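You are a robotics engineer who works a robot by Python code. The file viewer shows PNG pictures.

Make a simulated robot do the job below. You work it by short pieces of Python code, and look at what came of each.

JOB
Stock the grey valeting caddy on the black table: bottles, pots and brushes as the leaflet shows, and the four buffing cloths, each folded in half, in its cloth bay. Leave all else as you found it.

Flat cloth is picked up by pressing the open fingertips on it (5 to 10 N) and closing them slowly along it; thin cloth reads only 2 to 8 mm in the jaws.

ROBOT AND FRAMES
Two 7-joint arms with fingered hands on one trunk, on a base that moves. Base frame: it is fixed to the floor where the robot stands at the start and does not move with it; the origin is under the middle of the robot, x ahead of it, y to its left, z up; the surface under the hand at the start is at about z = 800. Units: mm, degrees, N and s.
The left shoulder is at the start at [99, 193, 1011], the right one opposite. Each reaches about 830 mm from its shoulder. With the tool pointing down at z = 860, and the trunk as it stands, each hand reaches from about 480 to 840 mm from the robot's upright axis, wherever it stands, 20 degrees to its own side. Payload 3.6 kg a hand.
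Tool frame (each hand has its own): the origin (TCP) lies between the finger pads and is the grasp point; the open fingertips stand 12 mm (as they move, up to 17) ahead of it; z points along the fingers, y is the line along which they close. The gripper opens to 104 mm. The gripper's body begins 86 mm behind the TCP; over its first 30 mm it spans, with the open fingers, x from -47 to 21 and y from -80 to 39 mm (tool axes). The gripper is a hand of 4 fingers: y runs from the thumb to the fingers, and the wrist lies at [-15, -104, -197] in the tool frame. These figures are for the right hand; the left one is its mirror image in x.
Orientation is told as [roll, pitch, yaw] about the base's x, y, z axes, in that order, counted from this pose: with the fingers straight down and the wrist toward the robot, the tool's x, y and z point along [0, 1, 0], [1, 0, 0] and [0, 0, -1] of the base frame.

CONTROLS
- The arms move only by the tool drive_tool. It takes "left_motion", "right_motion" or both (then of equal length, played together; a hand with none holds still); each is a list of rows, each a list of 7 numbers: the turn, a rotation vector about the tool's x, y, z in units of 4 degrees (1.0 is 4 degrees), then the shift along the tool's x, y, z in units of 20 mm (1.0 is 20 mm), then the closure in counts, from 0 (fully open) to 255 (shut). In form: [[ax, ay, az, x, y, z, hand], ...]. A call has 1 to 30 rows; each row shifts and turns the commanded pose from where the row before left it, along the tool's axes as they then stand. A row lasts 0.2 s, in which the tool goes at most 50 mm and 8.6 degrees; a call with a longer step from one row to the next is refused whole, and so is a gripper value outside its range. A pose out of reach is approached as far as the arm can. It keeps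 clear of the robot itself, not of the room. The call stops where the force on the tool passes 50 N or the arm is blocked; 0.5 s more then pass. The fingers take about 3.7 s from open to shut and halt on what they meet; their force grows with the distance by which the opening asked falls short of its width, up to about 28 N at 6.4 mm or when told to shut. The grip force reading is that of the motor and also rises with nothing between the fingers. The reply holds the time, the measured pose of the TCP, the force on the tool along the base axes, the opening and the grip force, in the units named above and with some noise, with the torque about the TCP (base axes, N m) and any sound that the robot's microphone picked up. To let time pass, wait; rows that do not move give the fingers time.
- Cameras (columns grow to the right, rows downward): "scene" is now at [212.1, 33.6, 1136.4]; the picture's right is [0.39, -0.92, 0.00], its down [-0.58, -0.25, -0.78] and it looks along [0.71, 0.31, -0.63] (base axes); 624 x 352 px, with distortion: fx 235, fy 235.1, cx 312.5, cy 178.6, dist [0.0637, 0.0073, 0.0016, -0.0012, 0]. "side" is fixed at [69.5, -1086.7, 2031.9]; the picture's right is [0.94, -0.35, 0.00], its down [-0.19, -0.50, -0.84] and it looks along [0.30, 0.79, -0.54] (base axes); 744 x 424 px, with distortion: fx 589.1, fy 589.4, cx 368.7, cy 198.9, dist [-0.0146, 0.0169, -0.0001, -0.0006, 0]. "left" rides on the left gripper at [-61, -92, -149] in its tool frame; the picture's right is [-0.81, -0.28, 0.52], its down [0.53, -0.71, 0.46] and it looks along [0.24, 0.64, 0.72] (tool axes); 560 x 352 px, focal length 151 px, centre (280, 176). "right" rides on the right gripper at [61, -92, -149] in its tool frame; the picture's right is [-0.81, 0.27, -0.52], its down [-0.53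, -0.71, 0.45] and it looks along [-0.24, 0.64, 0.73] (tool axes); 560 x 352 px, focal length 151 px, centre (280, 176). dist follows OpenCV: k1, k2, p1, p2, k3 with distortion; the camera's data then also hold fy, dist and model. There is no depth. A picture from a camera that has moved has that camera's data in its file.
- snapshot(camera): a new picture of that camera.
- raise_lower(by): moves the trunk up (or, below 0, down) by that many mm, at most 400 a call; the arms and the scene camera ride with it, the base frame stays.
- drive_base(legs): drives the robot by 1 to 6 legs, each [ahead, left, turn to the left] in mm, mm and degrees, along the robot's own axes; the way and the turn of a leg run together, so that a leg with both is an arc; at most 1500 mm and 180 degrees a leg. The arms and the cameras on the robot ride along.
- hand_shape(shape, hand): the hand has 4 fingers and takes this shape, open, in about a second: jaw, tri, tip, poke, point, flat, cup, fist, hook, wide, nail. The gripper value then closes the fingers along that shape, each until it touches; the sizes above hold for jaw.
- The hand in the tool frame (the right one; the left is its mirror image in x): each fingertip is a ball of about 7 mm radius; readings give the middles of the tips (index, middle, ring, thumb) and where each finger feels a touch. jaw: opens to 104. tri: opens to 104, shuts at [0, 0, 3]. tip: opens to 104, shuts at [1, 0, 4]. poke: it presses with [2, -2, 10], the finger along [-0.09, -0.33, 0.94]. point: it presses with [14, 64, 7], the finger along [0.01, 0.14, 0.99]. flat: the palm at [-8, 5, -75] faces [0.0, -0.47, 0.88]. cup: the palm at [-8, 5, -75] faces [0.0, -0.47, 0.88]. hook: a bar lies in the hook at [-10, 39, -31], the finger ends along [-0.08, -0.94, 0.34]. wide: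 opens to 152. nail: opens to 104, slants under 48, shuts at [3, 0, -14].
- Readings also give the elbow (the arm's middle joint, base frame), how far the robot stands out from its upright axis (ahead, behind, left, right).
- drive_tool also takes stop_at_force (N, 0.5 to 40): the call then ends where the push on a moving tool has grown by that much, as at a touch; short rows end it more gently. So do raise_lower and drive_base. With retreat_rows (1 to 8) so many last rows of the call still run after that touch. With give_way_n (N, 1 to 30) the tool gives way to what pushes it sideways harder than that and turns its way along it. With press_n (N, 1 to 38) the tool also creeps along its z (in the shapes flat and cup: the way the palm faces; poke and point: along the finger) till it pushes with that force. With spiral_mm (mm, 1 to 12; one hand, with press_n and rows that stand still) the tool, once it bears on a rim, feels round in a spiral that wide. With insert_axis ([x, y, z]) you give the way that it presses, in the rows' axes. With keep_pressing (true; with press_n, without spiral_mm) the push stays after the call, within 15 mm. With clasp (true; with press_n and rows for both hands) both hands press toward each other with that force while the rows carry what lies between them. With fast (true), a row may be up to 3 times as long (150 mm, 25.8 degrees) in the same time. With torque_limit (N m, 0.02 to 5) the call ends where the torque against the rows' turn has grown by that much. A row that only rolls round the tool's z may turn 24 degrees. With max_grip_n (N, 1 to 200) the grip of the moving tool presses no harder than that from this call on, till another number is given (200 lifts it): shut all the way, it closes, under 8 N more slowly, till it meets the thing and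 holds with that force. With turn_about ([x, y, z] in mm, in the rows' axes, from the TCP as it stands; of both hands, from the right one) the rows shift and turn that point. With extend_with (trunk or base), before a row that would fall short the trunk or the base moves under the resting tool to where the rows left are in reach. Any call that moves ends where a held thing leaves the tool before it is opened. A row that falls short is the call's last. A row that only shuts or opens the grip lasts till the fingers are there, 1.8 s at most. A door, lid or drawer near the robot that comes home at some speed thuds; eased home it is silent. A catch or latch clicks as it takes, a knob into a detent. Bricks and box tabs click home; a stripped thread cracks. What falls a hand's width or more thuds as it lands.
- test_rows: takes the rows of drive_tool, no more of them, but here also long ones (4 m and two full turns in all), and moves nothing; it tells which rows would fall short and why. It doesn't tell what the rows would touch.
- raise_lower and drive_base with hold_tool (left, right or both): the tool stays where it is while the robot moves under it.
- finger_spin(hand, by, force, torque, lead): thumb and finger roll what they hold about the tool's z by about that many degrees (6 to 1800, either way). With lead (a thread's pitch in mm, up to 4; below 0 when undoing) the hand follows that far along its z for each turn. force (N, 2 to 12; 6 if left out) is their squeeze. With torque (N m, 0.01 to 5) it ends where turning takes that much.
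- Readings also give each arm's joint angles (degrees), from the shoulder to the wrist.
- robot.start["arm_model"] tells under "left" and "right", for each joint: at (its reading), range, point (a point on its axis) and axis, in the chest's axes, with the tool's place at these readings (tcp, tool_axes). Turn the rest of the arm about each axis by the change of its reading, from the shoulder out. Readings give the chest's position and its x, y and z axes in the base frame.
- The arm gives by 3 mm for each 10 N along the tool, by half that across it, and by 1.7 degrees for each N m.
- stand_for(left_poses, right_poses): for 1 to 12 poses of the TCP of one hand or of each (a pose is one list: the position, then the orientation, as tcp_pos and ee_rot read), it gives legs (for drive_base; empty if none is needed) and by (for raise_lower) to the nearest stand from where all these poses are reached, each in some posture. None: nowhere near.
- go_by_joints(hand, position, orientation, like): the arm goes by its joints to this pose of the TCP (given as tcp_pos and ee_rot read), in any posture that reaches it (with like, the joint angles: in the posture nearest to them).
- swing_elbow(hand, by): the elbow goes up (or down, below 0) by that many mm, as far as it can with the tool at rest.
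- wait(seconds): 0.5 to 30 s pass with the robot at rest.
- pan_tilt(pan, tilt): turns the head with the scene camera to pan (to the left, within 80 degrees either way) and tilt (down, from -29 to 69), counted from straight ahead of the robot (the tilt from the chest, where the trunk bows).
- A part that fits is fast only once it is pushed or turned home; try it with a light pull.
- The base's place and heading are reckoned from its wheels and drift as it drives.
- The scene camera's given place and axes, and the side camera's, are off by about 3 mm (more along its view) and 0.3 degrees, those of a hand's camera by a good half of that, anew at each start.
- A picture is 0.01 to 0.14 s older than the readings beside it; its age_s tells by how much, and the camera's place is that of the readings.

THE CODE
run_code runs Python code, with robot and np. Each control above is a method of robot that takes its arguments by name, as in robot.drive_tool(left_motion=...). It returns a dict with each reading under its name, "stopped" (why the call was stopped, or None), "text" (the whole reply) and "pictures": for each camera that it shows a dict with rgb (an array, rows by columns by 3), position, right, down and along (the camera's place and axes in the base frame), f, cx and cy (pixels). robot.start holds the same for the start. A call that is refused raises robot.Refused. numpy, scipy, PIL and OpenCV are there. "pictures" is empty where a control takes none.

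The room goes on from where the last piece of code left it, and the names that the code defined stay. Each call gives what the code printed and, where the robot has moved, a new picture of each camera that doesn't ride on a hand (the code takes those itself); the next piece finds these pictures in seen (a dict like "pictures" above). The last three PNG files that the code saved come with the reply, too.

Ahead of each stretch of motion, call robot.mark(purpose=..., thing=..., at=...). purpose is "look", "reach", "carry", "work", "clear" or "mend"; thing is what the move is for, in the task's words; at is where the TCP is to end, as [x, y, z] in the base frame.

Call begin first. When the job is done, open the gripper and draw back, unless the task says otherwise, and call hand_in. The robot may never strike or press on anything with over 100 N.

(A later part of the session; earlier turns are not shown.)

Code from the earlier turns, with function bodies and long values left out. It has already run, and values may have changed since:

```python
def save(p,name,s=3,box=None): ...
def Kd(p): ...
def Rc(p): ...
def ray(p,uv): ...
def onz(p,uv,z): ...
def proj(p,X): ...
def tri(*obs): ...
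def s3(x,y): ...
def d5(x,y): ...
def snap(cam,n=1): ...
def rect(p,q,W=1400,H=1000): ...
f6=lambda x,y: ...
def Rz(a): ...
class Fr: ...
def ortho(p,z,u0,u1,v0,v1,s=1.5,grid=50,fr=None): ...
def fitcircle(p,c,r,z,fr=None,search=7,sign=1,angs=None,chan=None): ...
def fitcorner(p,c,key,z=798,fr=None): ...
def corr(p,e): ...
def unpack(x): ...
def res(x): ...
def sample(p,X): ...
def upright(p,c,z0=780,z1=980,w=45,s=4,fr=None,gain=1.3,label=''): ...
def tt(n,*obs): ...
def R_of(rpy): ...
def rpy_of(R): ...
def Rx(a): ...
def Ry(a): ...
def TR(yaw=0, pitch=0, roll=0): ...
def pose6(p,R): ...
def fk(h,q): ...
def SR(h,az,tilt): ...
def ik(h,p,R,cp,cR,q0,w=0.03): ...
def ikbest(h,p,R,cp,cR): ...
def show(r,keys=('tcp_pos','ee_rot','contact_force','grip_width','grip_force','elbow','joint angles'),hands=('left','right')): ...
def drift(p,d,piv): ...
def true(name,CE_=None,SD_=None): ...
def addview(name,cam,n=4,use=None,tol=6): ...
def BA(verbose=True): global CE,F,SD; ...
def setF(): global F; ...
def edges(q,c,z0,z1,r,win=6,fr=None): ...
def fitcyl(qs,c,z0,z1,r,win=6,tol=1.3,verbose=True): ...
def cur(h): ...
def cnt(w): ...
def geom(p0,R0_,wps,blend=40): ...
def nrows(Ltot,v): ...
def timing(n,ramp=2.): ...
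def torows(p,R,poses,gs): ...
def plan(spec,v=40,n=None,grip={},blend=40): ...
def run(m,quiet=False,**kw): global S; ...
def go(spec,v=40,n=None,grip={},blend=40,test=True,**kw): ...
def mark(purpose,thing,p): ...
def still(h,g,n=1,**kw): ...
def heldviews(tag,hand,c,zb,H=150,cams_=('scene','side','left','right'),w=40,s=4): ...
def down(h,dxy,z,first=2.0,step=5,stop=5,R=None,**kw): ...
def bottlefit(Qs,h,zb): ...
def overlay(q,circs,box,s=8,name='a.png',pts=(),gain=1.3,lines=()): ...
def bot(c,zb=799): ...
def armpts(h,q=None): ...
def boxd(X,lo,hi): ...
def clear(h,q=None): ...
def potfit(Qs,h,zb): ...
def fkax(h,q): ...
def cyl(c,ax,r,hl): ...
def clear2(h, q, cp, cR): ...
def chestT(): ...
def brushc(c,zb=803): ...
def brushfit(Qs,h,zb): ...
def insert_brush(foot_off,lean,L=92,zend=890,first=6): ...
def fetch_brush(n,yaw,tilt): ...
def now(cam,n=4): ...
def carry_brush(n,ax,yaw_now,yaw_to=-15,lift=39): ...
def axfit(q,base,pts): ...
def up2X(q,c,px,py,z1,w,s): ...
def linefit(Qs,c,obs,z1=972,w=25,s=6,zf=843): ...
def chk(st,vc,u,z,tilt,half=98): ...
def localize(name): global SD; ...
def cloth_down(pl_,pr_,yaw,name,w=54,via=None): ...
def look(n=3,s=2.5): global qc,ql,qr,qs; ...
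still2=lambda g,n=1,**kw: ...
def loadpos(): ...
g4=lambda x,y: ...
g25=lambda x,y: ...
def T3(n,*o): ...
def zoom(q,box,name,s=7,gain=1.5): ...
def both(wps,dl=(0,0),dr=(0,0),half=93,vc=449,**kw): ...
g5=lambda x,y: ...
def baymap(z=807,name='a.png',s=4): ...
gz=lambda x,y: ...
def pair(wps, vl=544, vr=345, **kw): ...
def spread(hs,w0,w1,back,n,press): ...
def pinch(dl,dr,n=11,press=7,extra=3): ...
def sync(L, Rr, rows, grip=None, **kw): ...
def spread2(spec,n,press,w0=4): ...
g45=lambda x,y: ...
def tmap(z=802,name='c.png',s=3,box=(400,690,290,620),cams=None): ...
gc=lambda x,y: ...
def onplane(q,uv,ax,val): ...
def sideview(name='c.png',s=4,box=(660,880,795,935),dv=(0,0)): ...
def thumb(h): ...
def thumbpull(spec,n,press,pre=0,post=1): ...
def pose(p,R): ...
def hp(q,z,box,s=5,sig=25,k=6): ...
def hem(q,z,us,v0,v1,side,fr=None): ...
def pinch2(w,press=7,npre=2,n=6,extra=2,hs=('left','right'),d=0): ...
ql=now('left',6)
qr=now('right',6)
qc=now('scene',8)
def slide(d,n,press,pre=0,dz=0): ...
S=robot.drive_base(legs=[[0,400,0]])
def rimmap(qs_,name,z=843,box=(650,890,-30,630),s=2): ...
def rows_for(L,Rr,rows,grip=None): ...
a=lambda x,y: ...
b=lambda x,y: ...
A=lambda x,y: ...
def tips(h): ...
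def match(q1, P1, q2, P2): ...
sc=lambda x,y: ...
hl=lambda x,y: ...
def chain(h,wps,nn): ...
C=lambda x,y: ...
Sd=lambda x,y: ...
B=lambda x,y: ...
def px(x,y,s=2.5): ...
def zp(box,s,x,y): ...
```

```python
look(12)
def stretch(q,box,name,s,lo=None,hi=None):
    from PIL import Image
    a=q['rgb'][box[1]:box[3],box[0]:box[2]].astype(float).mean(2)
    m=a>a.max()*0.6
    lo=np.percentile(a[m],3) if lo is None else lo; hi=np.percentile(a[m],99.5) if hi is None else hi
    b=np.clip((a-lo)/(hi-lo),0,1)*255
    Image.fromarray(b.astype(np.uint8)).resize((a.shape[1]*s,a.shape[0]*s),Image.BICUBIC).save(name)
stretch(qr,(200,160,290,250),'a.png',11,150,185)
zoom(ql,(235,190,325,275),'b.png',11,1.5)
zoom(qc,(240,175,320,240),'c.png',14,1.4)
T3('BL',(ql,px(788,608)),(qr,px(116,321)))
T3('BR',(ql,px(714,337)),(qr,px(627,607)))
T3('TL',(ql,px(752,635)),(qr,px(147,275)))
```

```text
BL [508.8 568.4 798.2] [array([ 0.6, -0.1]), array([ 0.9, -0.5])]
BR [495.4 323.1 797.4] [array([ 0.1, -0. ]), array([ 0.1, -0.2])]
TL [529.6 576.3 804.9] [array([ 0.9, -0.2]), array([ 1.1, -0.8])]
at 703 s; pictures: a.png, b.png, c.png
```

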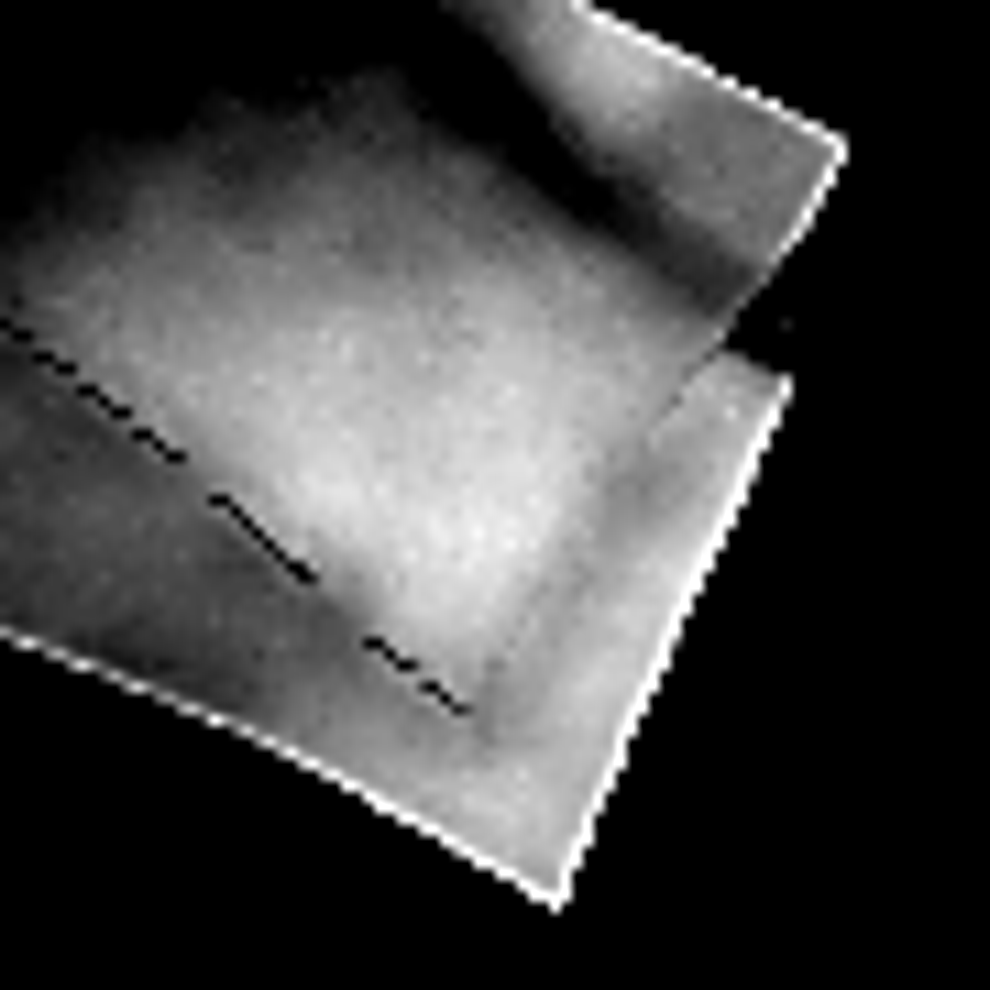

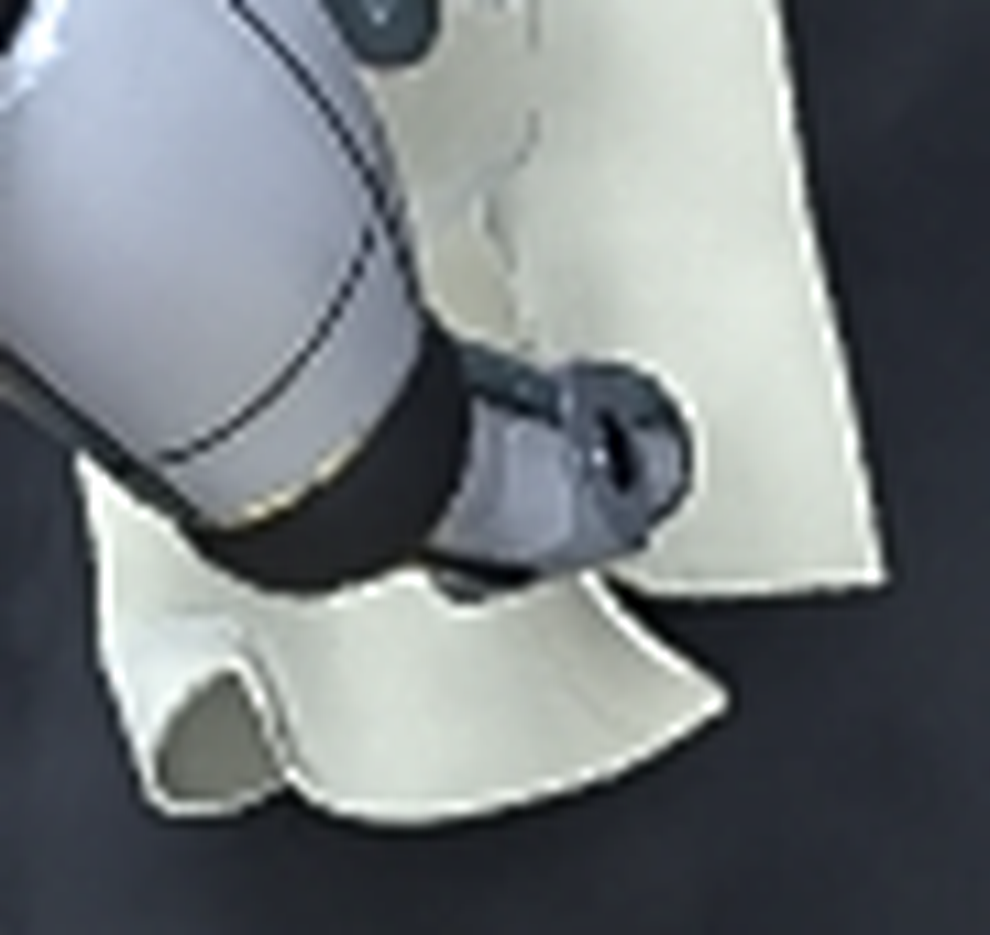

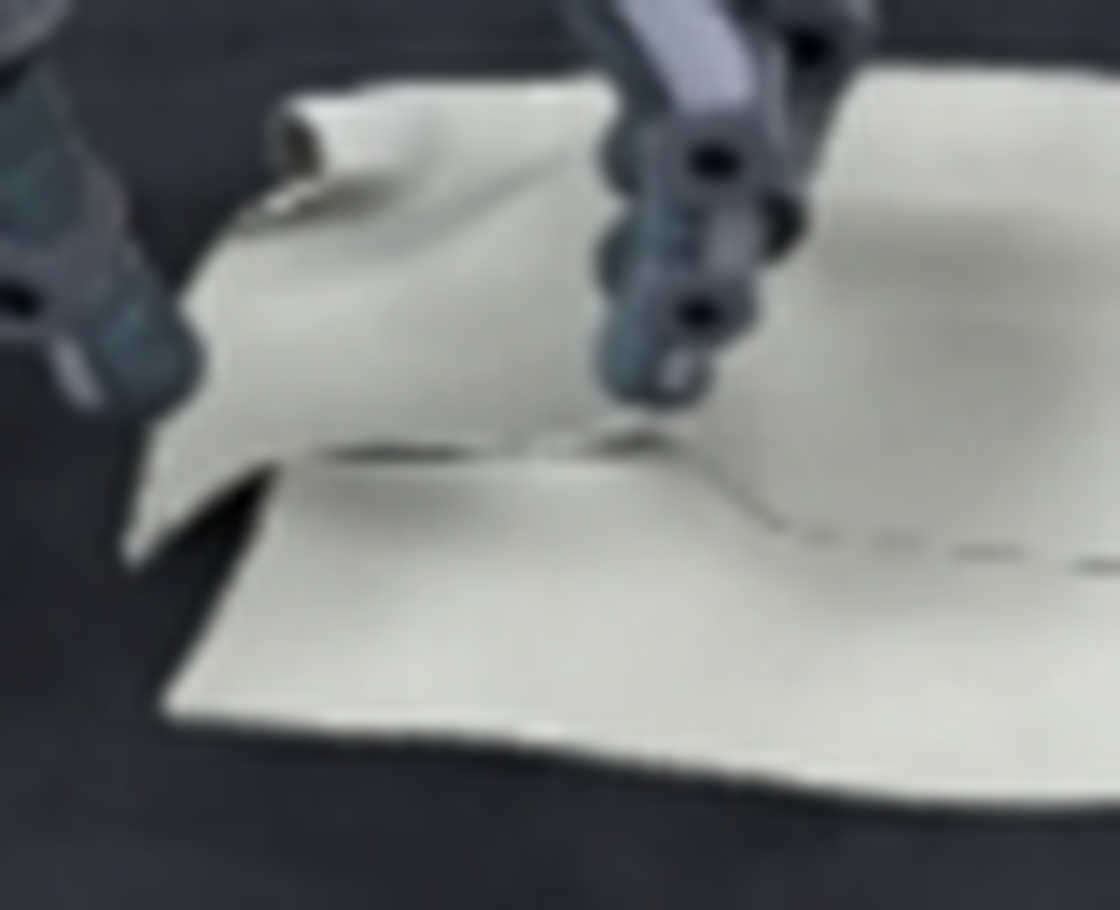

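```python
for n,p in [('top corner',(480,715)),('top hem',(540,590)),('top hem',(650,435)),('top hem',(720,345)),('bot corner',(558,905)),('bot hem',(640,720)),('bot hem',(720,550)),('bot crest',(790,382))]:
    print(n,np.round(onplane(qr,zp((200,160),11,*p),2,800),1),np.round(onplane(qr,zp((200,160),11,*p),2,808),1))
T3('crestR',(qr,zp((200,160),11,790,382)),(ql,px(641,368)))
for n,p in [('bot L',(885,580)),('edge',(830,300)),('edge',(785,60)),('hem',(640,588))]:
    print(n,np.round(onplane(ql,zp((235,190),11,*p),2,799.5),1))
print(tips('left')-cur('left')[0]); print(tips('right')-cur('right')[0])
```

```text
top corner [511.3 343.2 800. ] [508.2 345.  808. ]
top hem [529.7 342.8 800. ] [525.9 344.6 808. ]
top hem [558.7 337.3 800. ] [553.8 339.3 808. ]
top hem [578.8 332.7 800. ] [573.1 334.9 808. ]
bot corner [495.  324.6 800. ] [492.6 327.1 808. ]
bot hem [520.3 323.2 800. ] [516.9 325.8 808. ]
bot hem [548.  321.1 800. ] [543.5 323.7 808. ]
bot crest [579.6 319.9 800. ] [573.9 322.6 808. ]
crestR [569.1 325.  815.2] [array([ 0.1, -0.2]), array([ 0.1, -0. ])]
bot L [508.9 567.9 799.5]
edge [503.9 533.  799.5]
edge [498.4 496.7 799.5]
hem [540.8 558.2 799.5]
[[ -3.3 -30.7  -3.8]
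 [ 13.2 -28.7  -2. ]
 [ 29.2 -28.6   0.4]
 [ -3.3  31.1  -3.7]]
[[ 29.9   5.4  -3.4]
 [ 31.2 -11.6  -2.6]
 [ 30.4 -27.2   0.9]
 [-30.9   0.6  -4.1]]
at 703 s; pictures: none, as the robot has not moved
```

```python
mark('reach','white buffing cloth',(532,326.3,812))
go({'left':[((515.8,527.1,835),TR(-94,-2.5),8),((515.8,527.1,816),TR(-94,-2.5),0)],
    'right':[((532,326.3,835),TR(-5,-2),8),((532,326.3,816),TR(-5,-2),0)]},n=6)
print(tips('left')); print(tips('right'))
```

```text
t 704.9 stopped: None
  left T [516.  527.2 815.8] rpy [  0.1  -2.6 -93.7] F [-1.  -0.2  0.3] w 46.1 g 0.1 elb [342. 844. 949.] q [109.  43. -66.  99. 105. -73. -43.]
  right T [532.  326.1 816. ] rpy [-0.1 -2.2 -4.7] F [-0.1  0.  -0.1] w 45.2 g 0.0 elb [326.  47. 999.] q [ 123.   49.  -86.  127. -131.   87.  -98.]
    left joints allow a turn about the tool's z of : [140.0, -190.0]
    right joints allow a turn about the tool's z of : [290.0, -50.0]
[[508.2 497.2 812.3]
 [524.8 496.7 814. ]
 [540.6 494.5 816.4]
 [517.4 558.3 811.9]]
[[562.2 329.2 812.7]
 [562.3 312.2 813.5]
 [560.4 296.7 817. ]
 [501.3 328.9 811.7]]
at 705 s; pictures: scene, side
```

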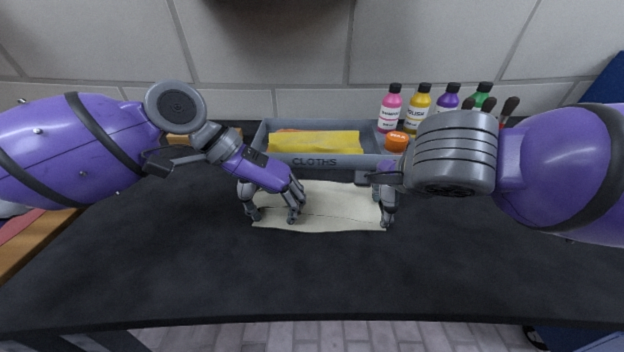

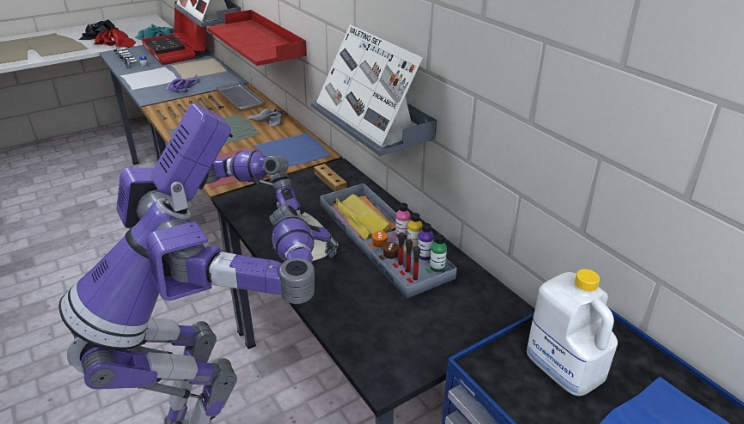

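```python
c0=float(cnt(46)); n=10
def prow(dy):
    r=[[0,0,0,0,0,0,c0]]*4
    r+=[[0,0,0,0,dy,0,float(c0+(255-c0)*(i+1)/n)] for i in range(n)]
    r+=[[0,0,0,0,0,0,255.0]]*3
    return r
run({'left_motion':prow(12/20/n),'right_motion':prow(0.005)},press_n=7)
print(S['left_fingertips'],S['right_fingertips'])
look(4)
zoom(qr,(200,140,320,260),'a.png',7,1.3)
zoom(ql,(235,130,355,260),'b.png',7,1.5)
zoom(qc,(235,165,415,250),'c.png',8,1.4)
```

```text
t 708.8 stopped: None
  left T [513.8 514.7 812. ] rpy [  0.1  -2.9 -93.9] F [-0.4  0.2  9.3] w 3.8 g 27.8 elb [346. 838. 945.] q [109.  42. -66.  99. 104. -72. -42.]
  right T [533.2 326.  810.8] rpy [-0.1 -2.4 -4.7] F [-0.9 -1.5  5.4] w 0.0 g 28.1 elb [326.  47. 995.] q [ 122.   49.  -86.  126. -132.   86.  -98.]
    left_mean force : [-3.02, 0.62, 7.9]
    right_mean force : [-0.78, 0.28, 7.83]
    left joints allow a turn about the tool's z of : [140.0, -190.0]
    right joints allow a turn about the tool's z of : [290.0, -50.0]
[[-3.7, 7.5, 3.4], [11.5, 6.3, 3.4], [27.0, 4.2, -0.5], [2.2, -1.5, 0.1]] [[6.1, 11.4, 4.3], [-11.4, -1.2, 1.6], [-27.3, 1.6, 0.3], [-0.3, 5.6, 0.2]]
at 712 s; pictures: scene, side, a.png, b.png, c.png
```

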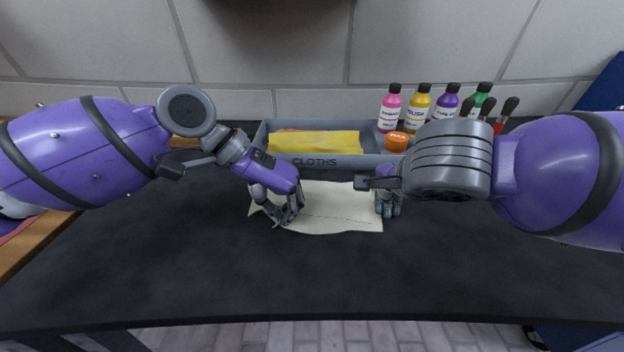

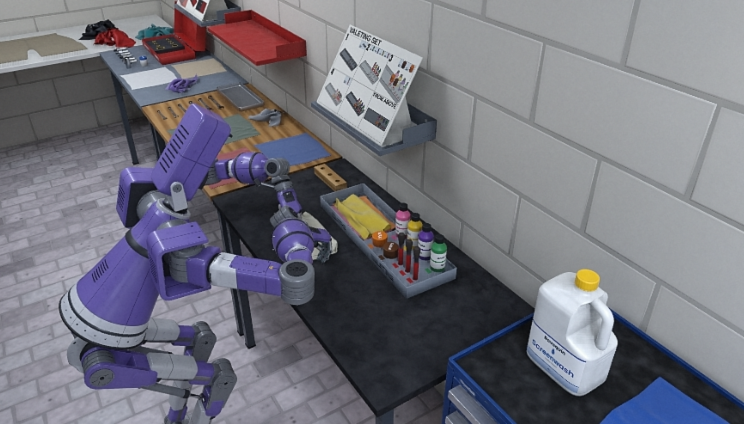

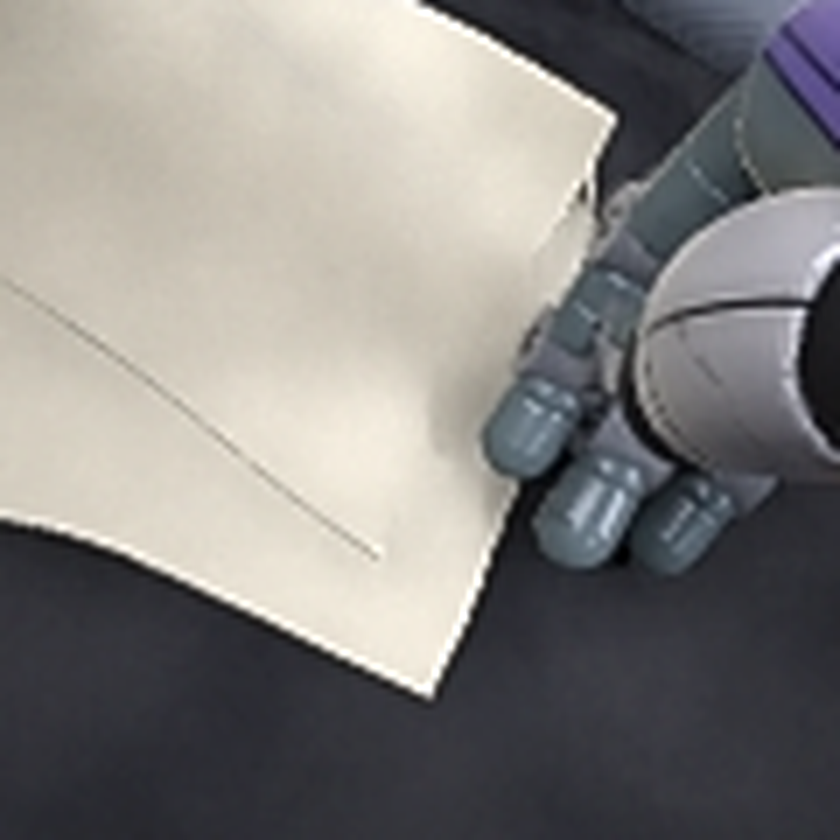

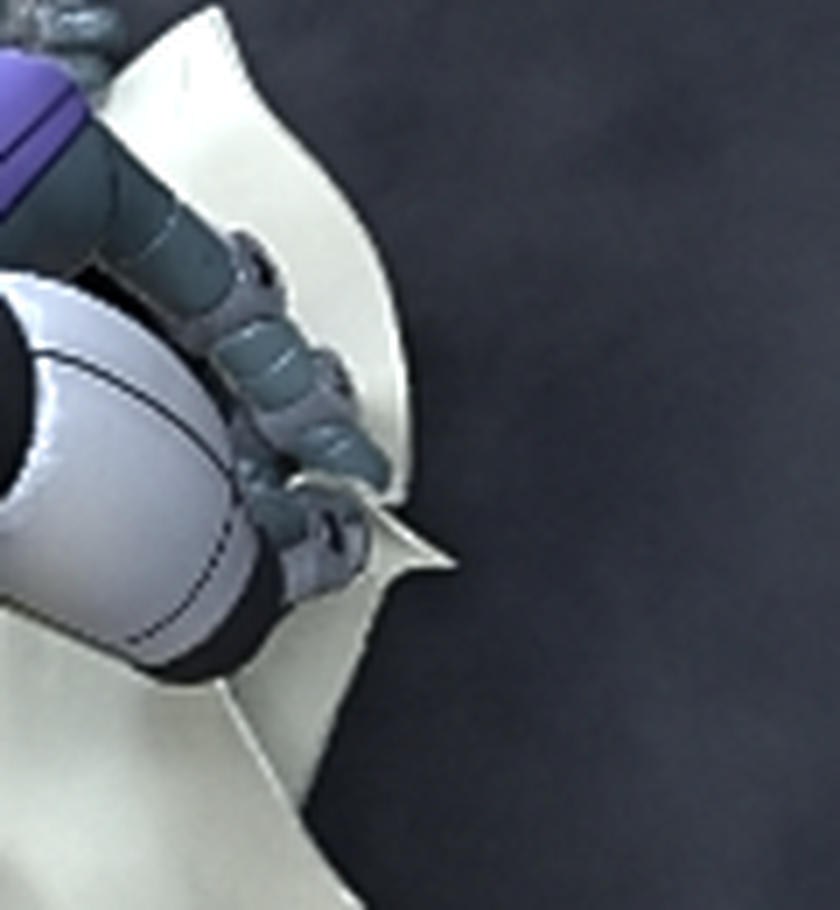

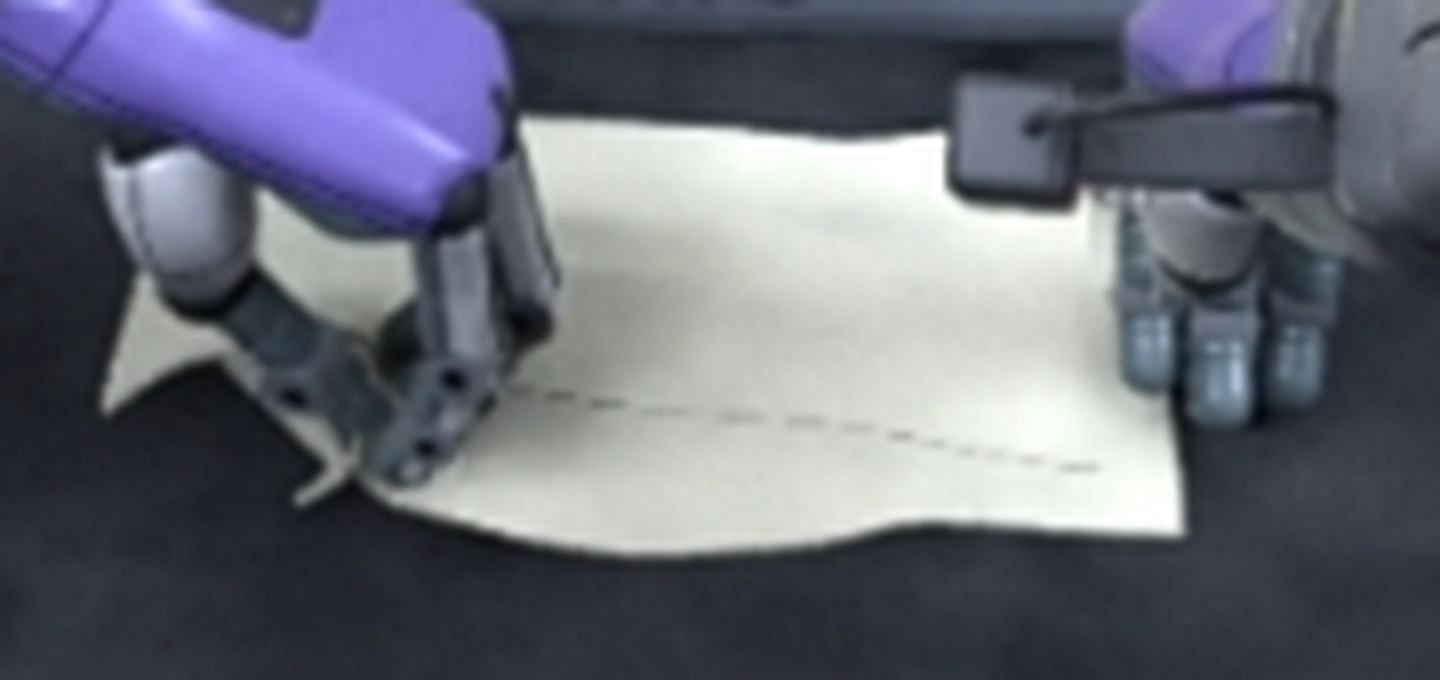

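```python
look(10)
stretch(qr,(215,150,305,245),'a.png',11,150,190)
for n,p in [('bot corner',(432,697)),('bot hem',(475,590)),('bot hem',(515,490)),('top corner',(382,558)),('top edge',(200,425)),('near edge',(250,608)),('top hem',(555,225)),('bot hem far',(590,240)),('fold',(613,120))]:
    print(n,np.round(onplane(qr,zp((200,140),7,*p),2,800),1),np.round(onplane(qr,zp((200,140),7,*p),2,808),1))
tmap(800,'c.png',5,box=(470,650,290,440))
```

```text
bot corner [491.6 329.6 800. ] [488.9 332.8 808. ]
bot hem [509.9 327.1 800. ] [506.4 330.5 808. ]
bot hem [529.9 324.4 800. ] [525.3 327.9 808. ]
top corner [508.5 344.  800. ] [505.  346.5 808. ]
top edge [516.2 378.5 800. ] [512.3 379.3 808. ]
near edge [493.6 360.8 800. ] [490.9 362.4 808. ]
top hem [591.6 330.1 800. ] [583.9 333.3 808. ]
bot hem far [593.  321.2 800. ] [585.2 324.9 808. ]
fold [631.9 322.6 800. ] [622.  326.2 808. ]
at 722 s; pictures: b.png, a.png, c.png
```

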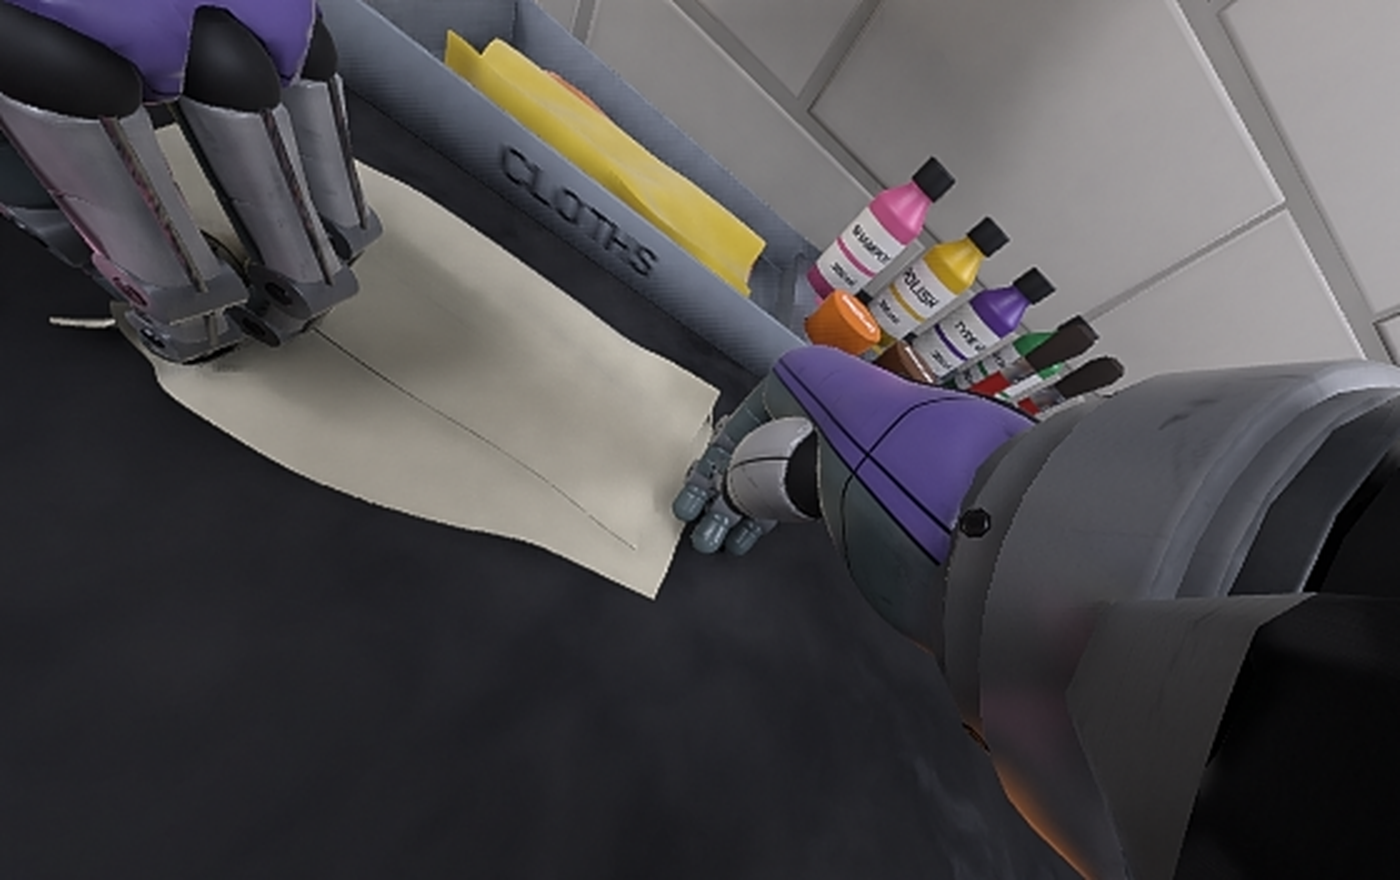

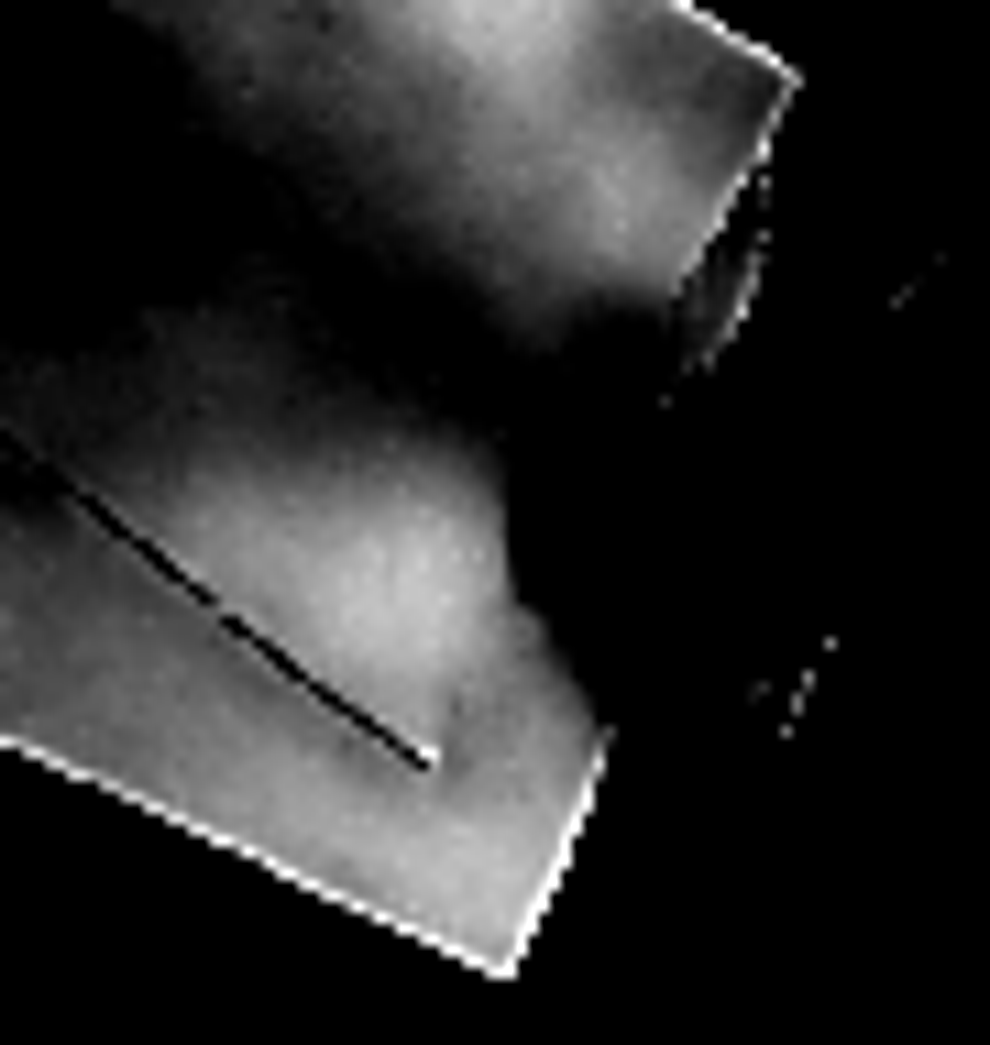

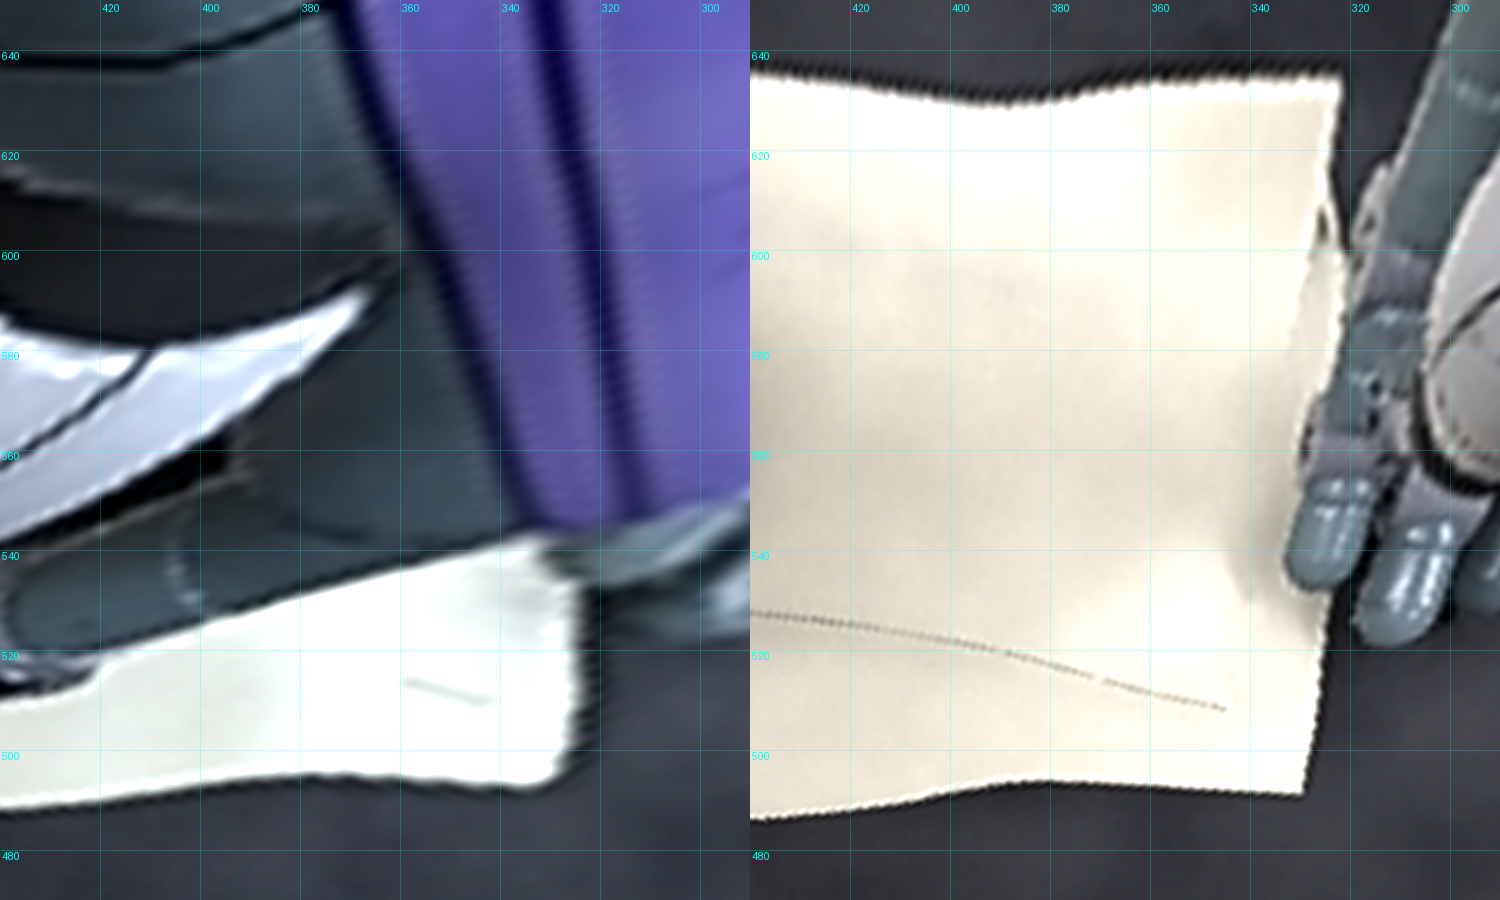

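```python
mark('mend','white buffing cloth',(528,332,813))
go({'left':[((514,512,820),TR(-94,-2.5),3),((514,504,823),TR(-94,-2.5),0)],
    'right':[((533,327,826),TR(-5,-2.5),3),((530,331,829),TR(-6,-3.5),0)]},n=3)
go({'right':[((528,332,828),TR(-6,-3.5),0)]},n=5,grip={'right':cnt(46)})
look(10)
stretch(qr,(205,150,295,245),'a.png',11,150,190)
tmap(800,'c.png',5,box=(470,650,290,440))
print(tips('right'))
```

```text
t 723.1 stopped: None
  left T [515.2 504.6 818.7] rpy [ -0.2  -2.  -94. ] F [-1.1 -0.2  0.5] w 2.0 g 28.1 elb [354. 829. 949.] q [110.  40. -67.  98. 103. -73. -40.]
  right T [530.9 330.9 827.1] rpy [ 0.  -3.2 -5.8] F [-0.4 -0.3 -0.7] w 0.0 g 2.4 elb [ 330.   52. 1002.] q [ 123.   48.  -85.  128. -131.   89.  -96.]
    left joints allow a turn about the tool's z of : [140.0, -140.0]
    right joints allow a turn about the tool's z of : [290.0, -50.0]
t 725.2 stopped: None
  right T [527.8 332.  827.3] rpy [ 0.1 -3.6 -6.1] F [-0.1  0.1 -0.1] w 45.5 g 0.0 elb [ 330.   52. 1001.] q [ 123.   48.  -85.  128. -131.   90.  -95.]
    right joints allow a turn about the tool's z of : [290.0, -50.0]
[[557.9 334.9 824.5]
 [555.9 317.5 825.4]
 [555.  300.9 828.2]
 [497.5 334.2 821.8]]
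at 725 s; pictures: scene, side, b.png, a.png, c.png
```

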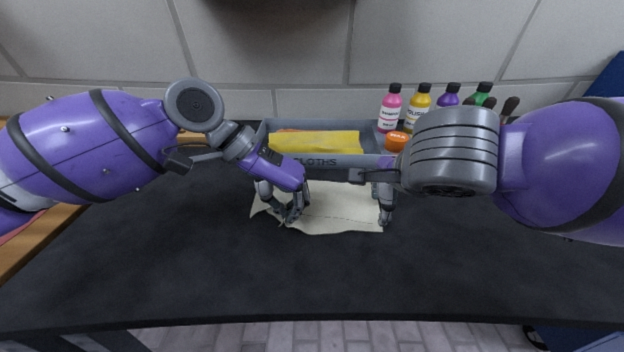

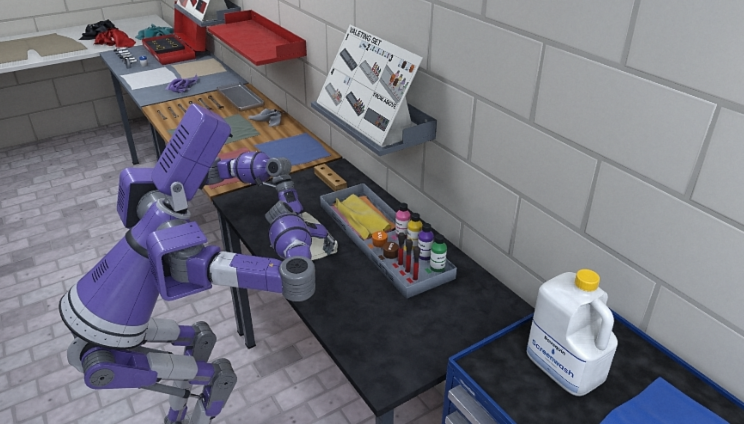

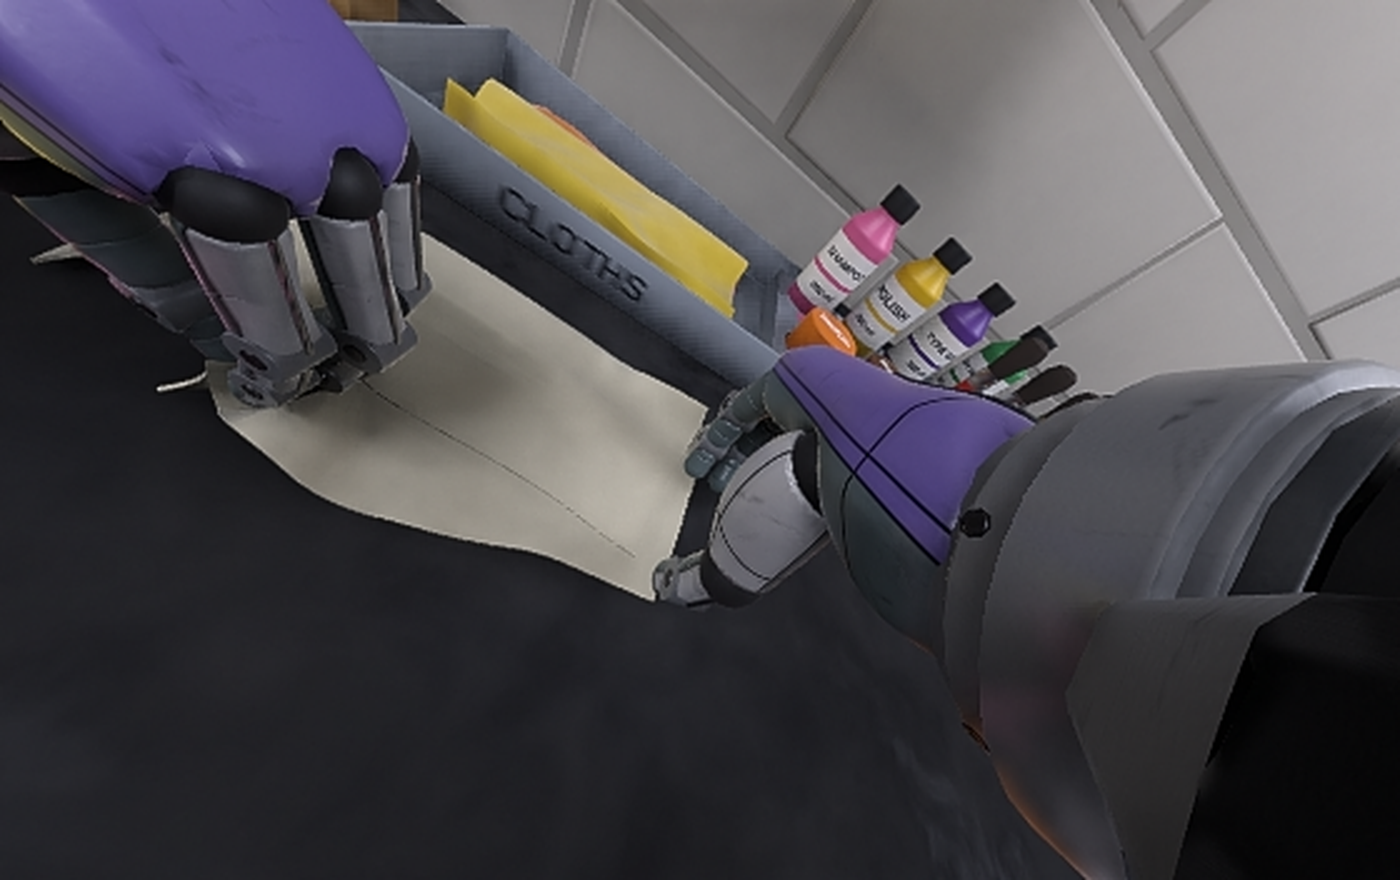

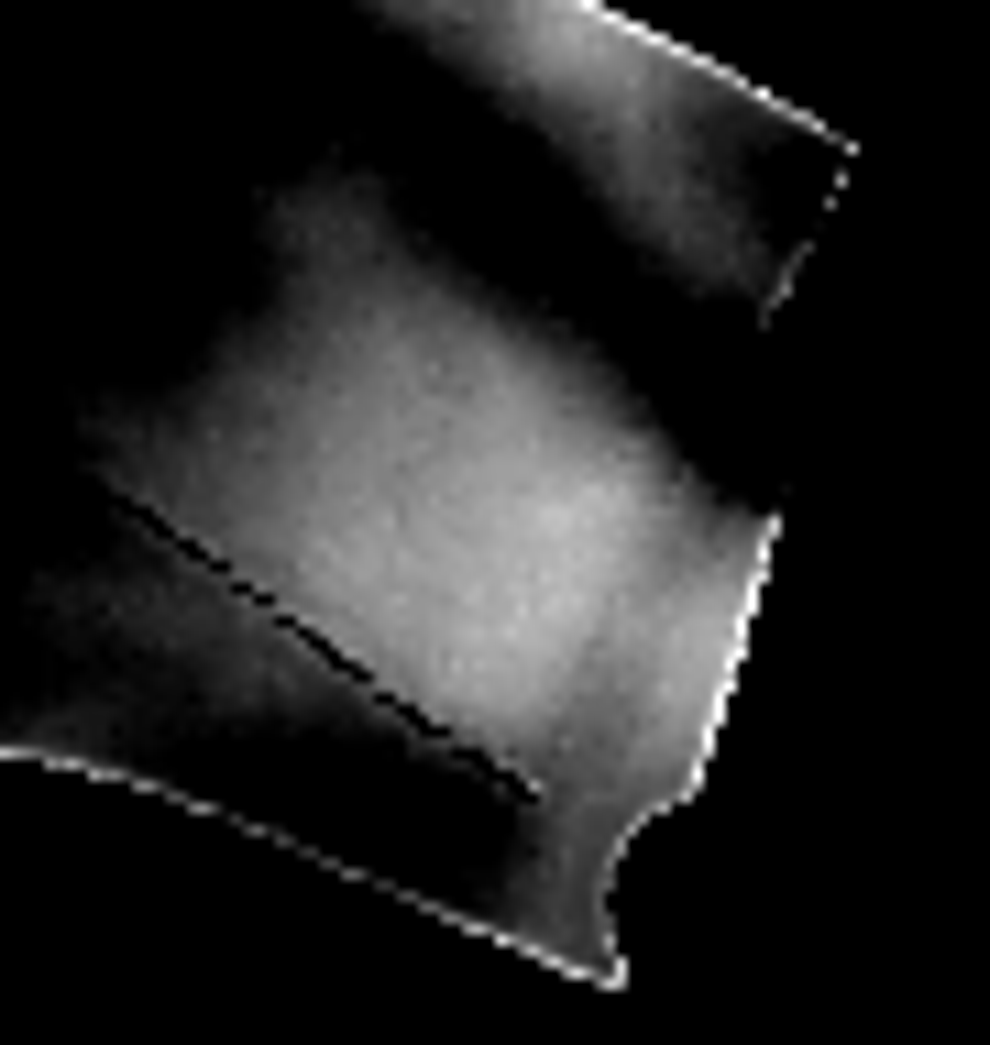

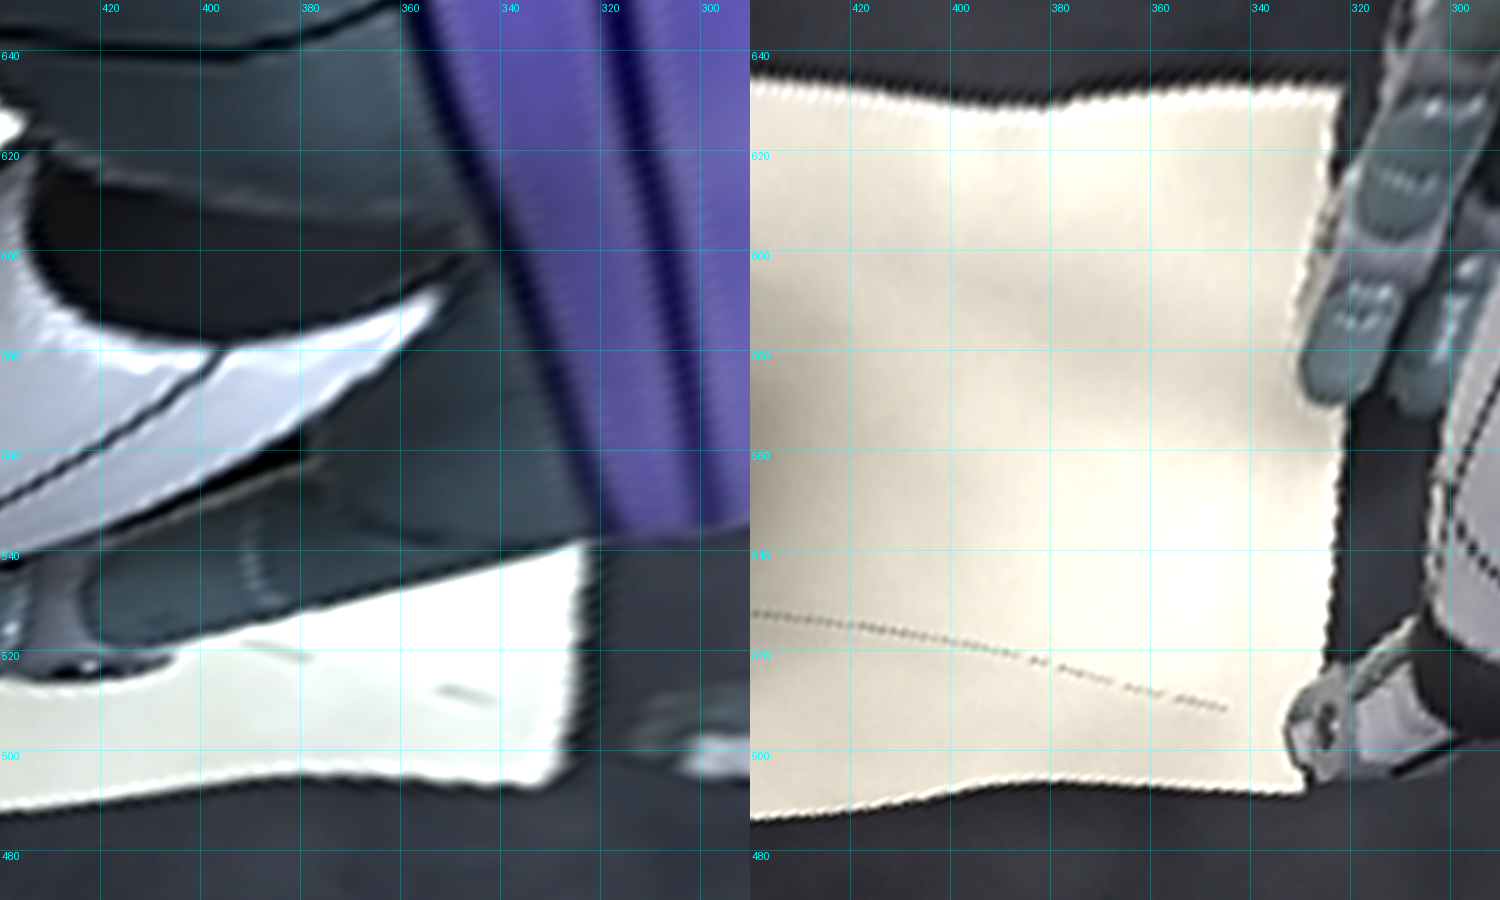

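```python
t0=np.array(S['right_wrist_torque']); 
go({'right':[((528.3,333.3,815),TR(-6,-3.5),0)]},n=3)
c0=float(cnt(46))
run({'right_motion':[[0,0,0,0,0,0,c0]]*5},press_n=7)
print(t0,S['right_wrist_torque'],S.get('right_touch'),S['right_fingertips'])
print(tips('right'))
```

```text
t 726.2 stopped: None
  right T [527.7 333.6 815. ] rpy [-0.  -3.6 -6.1] F [ 0.  -0.3 -0.6] w 45.5 g 0.1 elb [331.  53. 995.] q [ 122.   48.  -86.  128. -133.   89.  -95.]
    right joints allow a turn about the tool's z of : [290.0, -50.0]
t 727.6 stopped: None
  right T [528.  333.9 813.6] rpy [ 0.1 -3.3 -6.1] F [-1.5 -1.3  6.7] w 46.1 g 0.0 elb [331.  53. 994.] q [ 122.   48.  -86.  128. -133.   89.  -95.]
    left_mean force : [-1.06, -0.36, 0.42]
    right_mean force : [-0.92, -0.78, 5.84]
    right joints allow a turn about the tool's z of : [290.0, -50.0]
[-0. -0.  0.] [0.0, 0.18, 0.09] None [[6.0, 29.4, 4.7], [-11.5, 29.3, 3.7], [-28.1, 30.4, 1.0], [-1.1, -30.7, 3.6]]
[[558.1 336.7 810.6]
 [556.  319.3 811.6]
 [555.2 302.7 814.3]
 [497.6 336.  808.2]]
at 728 s; pictures: scene, side
```

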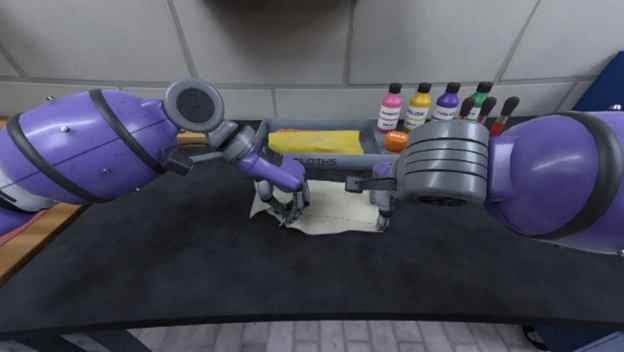

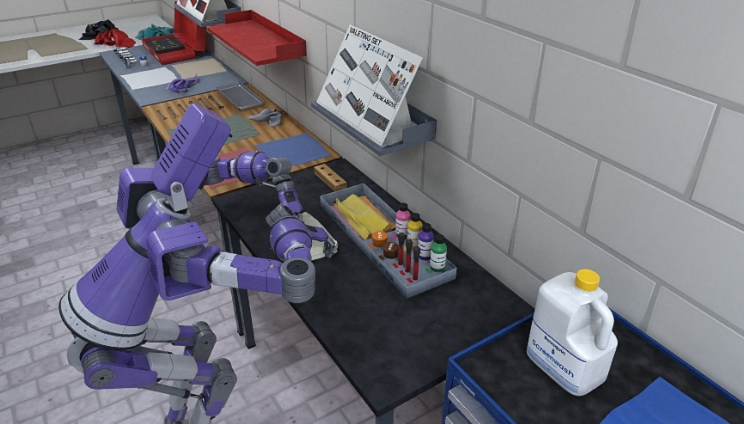

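```python
n=10
r=[[(-0.5/7 if 1<=i<8 else 0),0,0,0,16/20/n,0,float(c0+(255-c0)*(i+1)/n)] for i in range(n)]+[[0,0,0,0,0,0,255.0]]*3
run({'right_motion':r},press_n=8)
print(S['left_fingertips'],S['right_fingertips'],S['right_wrist_torque'])
look(4)
zoom(qr,(220,150,320,250),'a.png',9,1.3)
zoom(qc,(330,165,420,250),'c.png',10,1.4)
zoom(ql,(225,110,325,210),'b.png',9,1.4)
```

```text
t 730.7 stopped: None
  right T [544.7 333.2 814.8] rpy [ 0.1 -5.6 -6. ] F [-0.1  1.   8.7] w 27.8 g 0.1 elb [332.  55. 993.] q [ 121.   47.  -86.  126. -136.   87.  -96.]
    left_mean force : [-1.08, -0.33, 0.43]
    right_mean force : [1.22, 0.96, 8.16]
    right joints allow a turn about the tool's z of : [290.0, -50.0]
[[-5.2, 7.4, 3.9], [10.0, 6.4, 4.0], [27.2, 2.9, -0.2], [0.4, -0.7, -0.5]] [[6.3, 21.2, 4.7], [-11.1, 20.9, 4.2], [-28.0, 21.2, 1.1], [0.3, -24.3, 3.4]] [0.01, 0.1, -0.01]
at 731 s; pictures: scene, side, a.png, c.png, b.png
```

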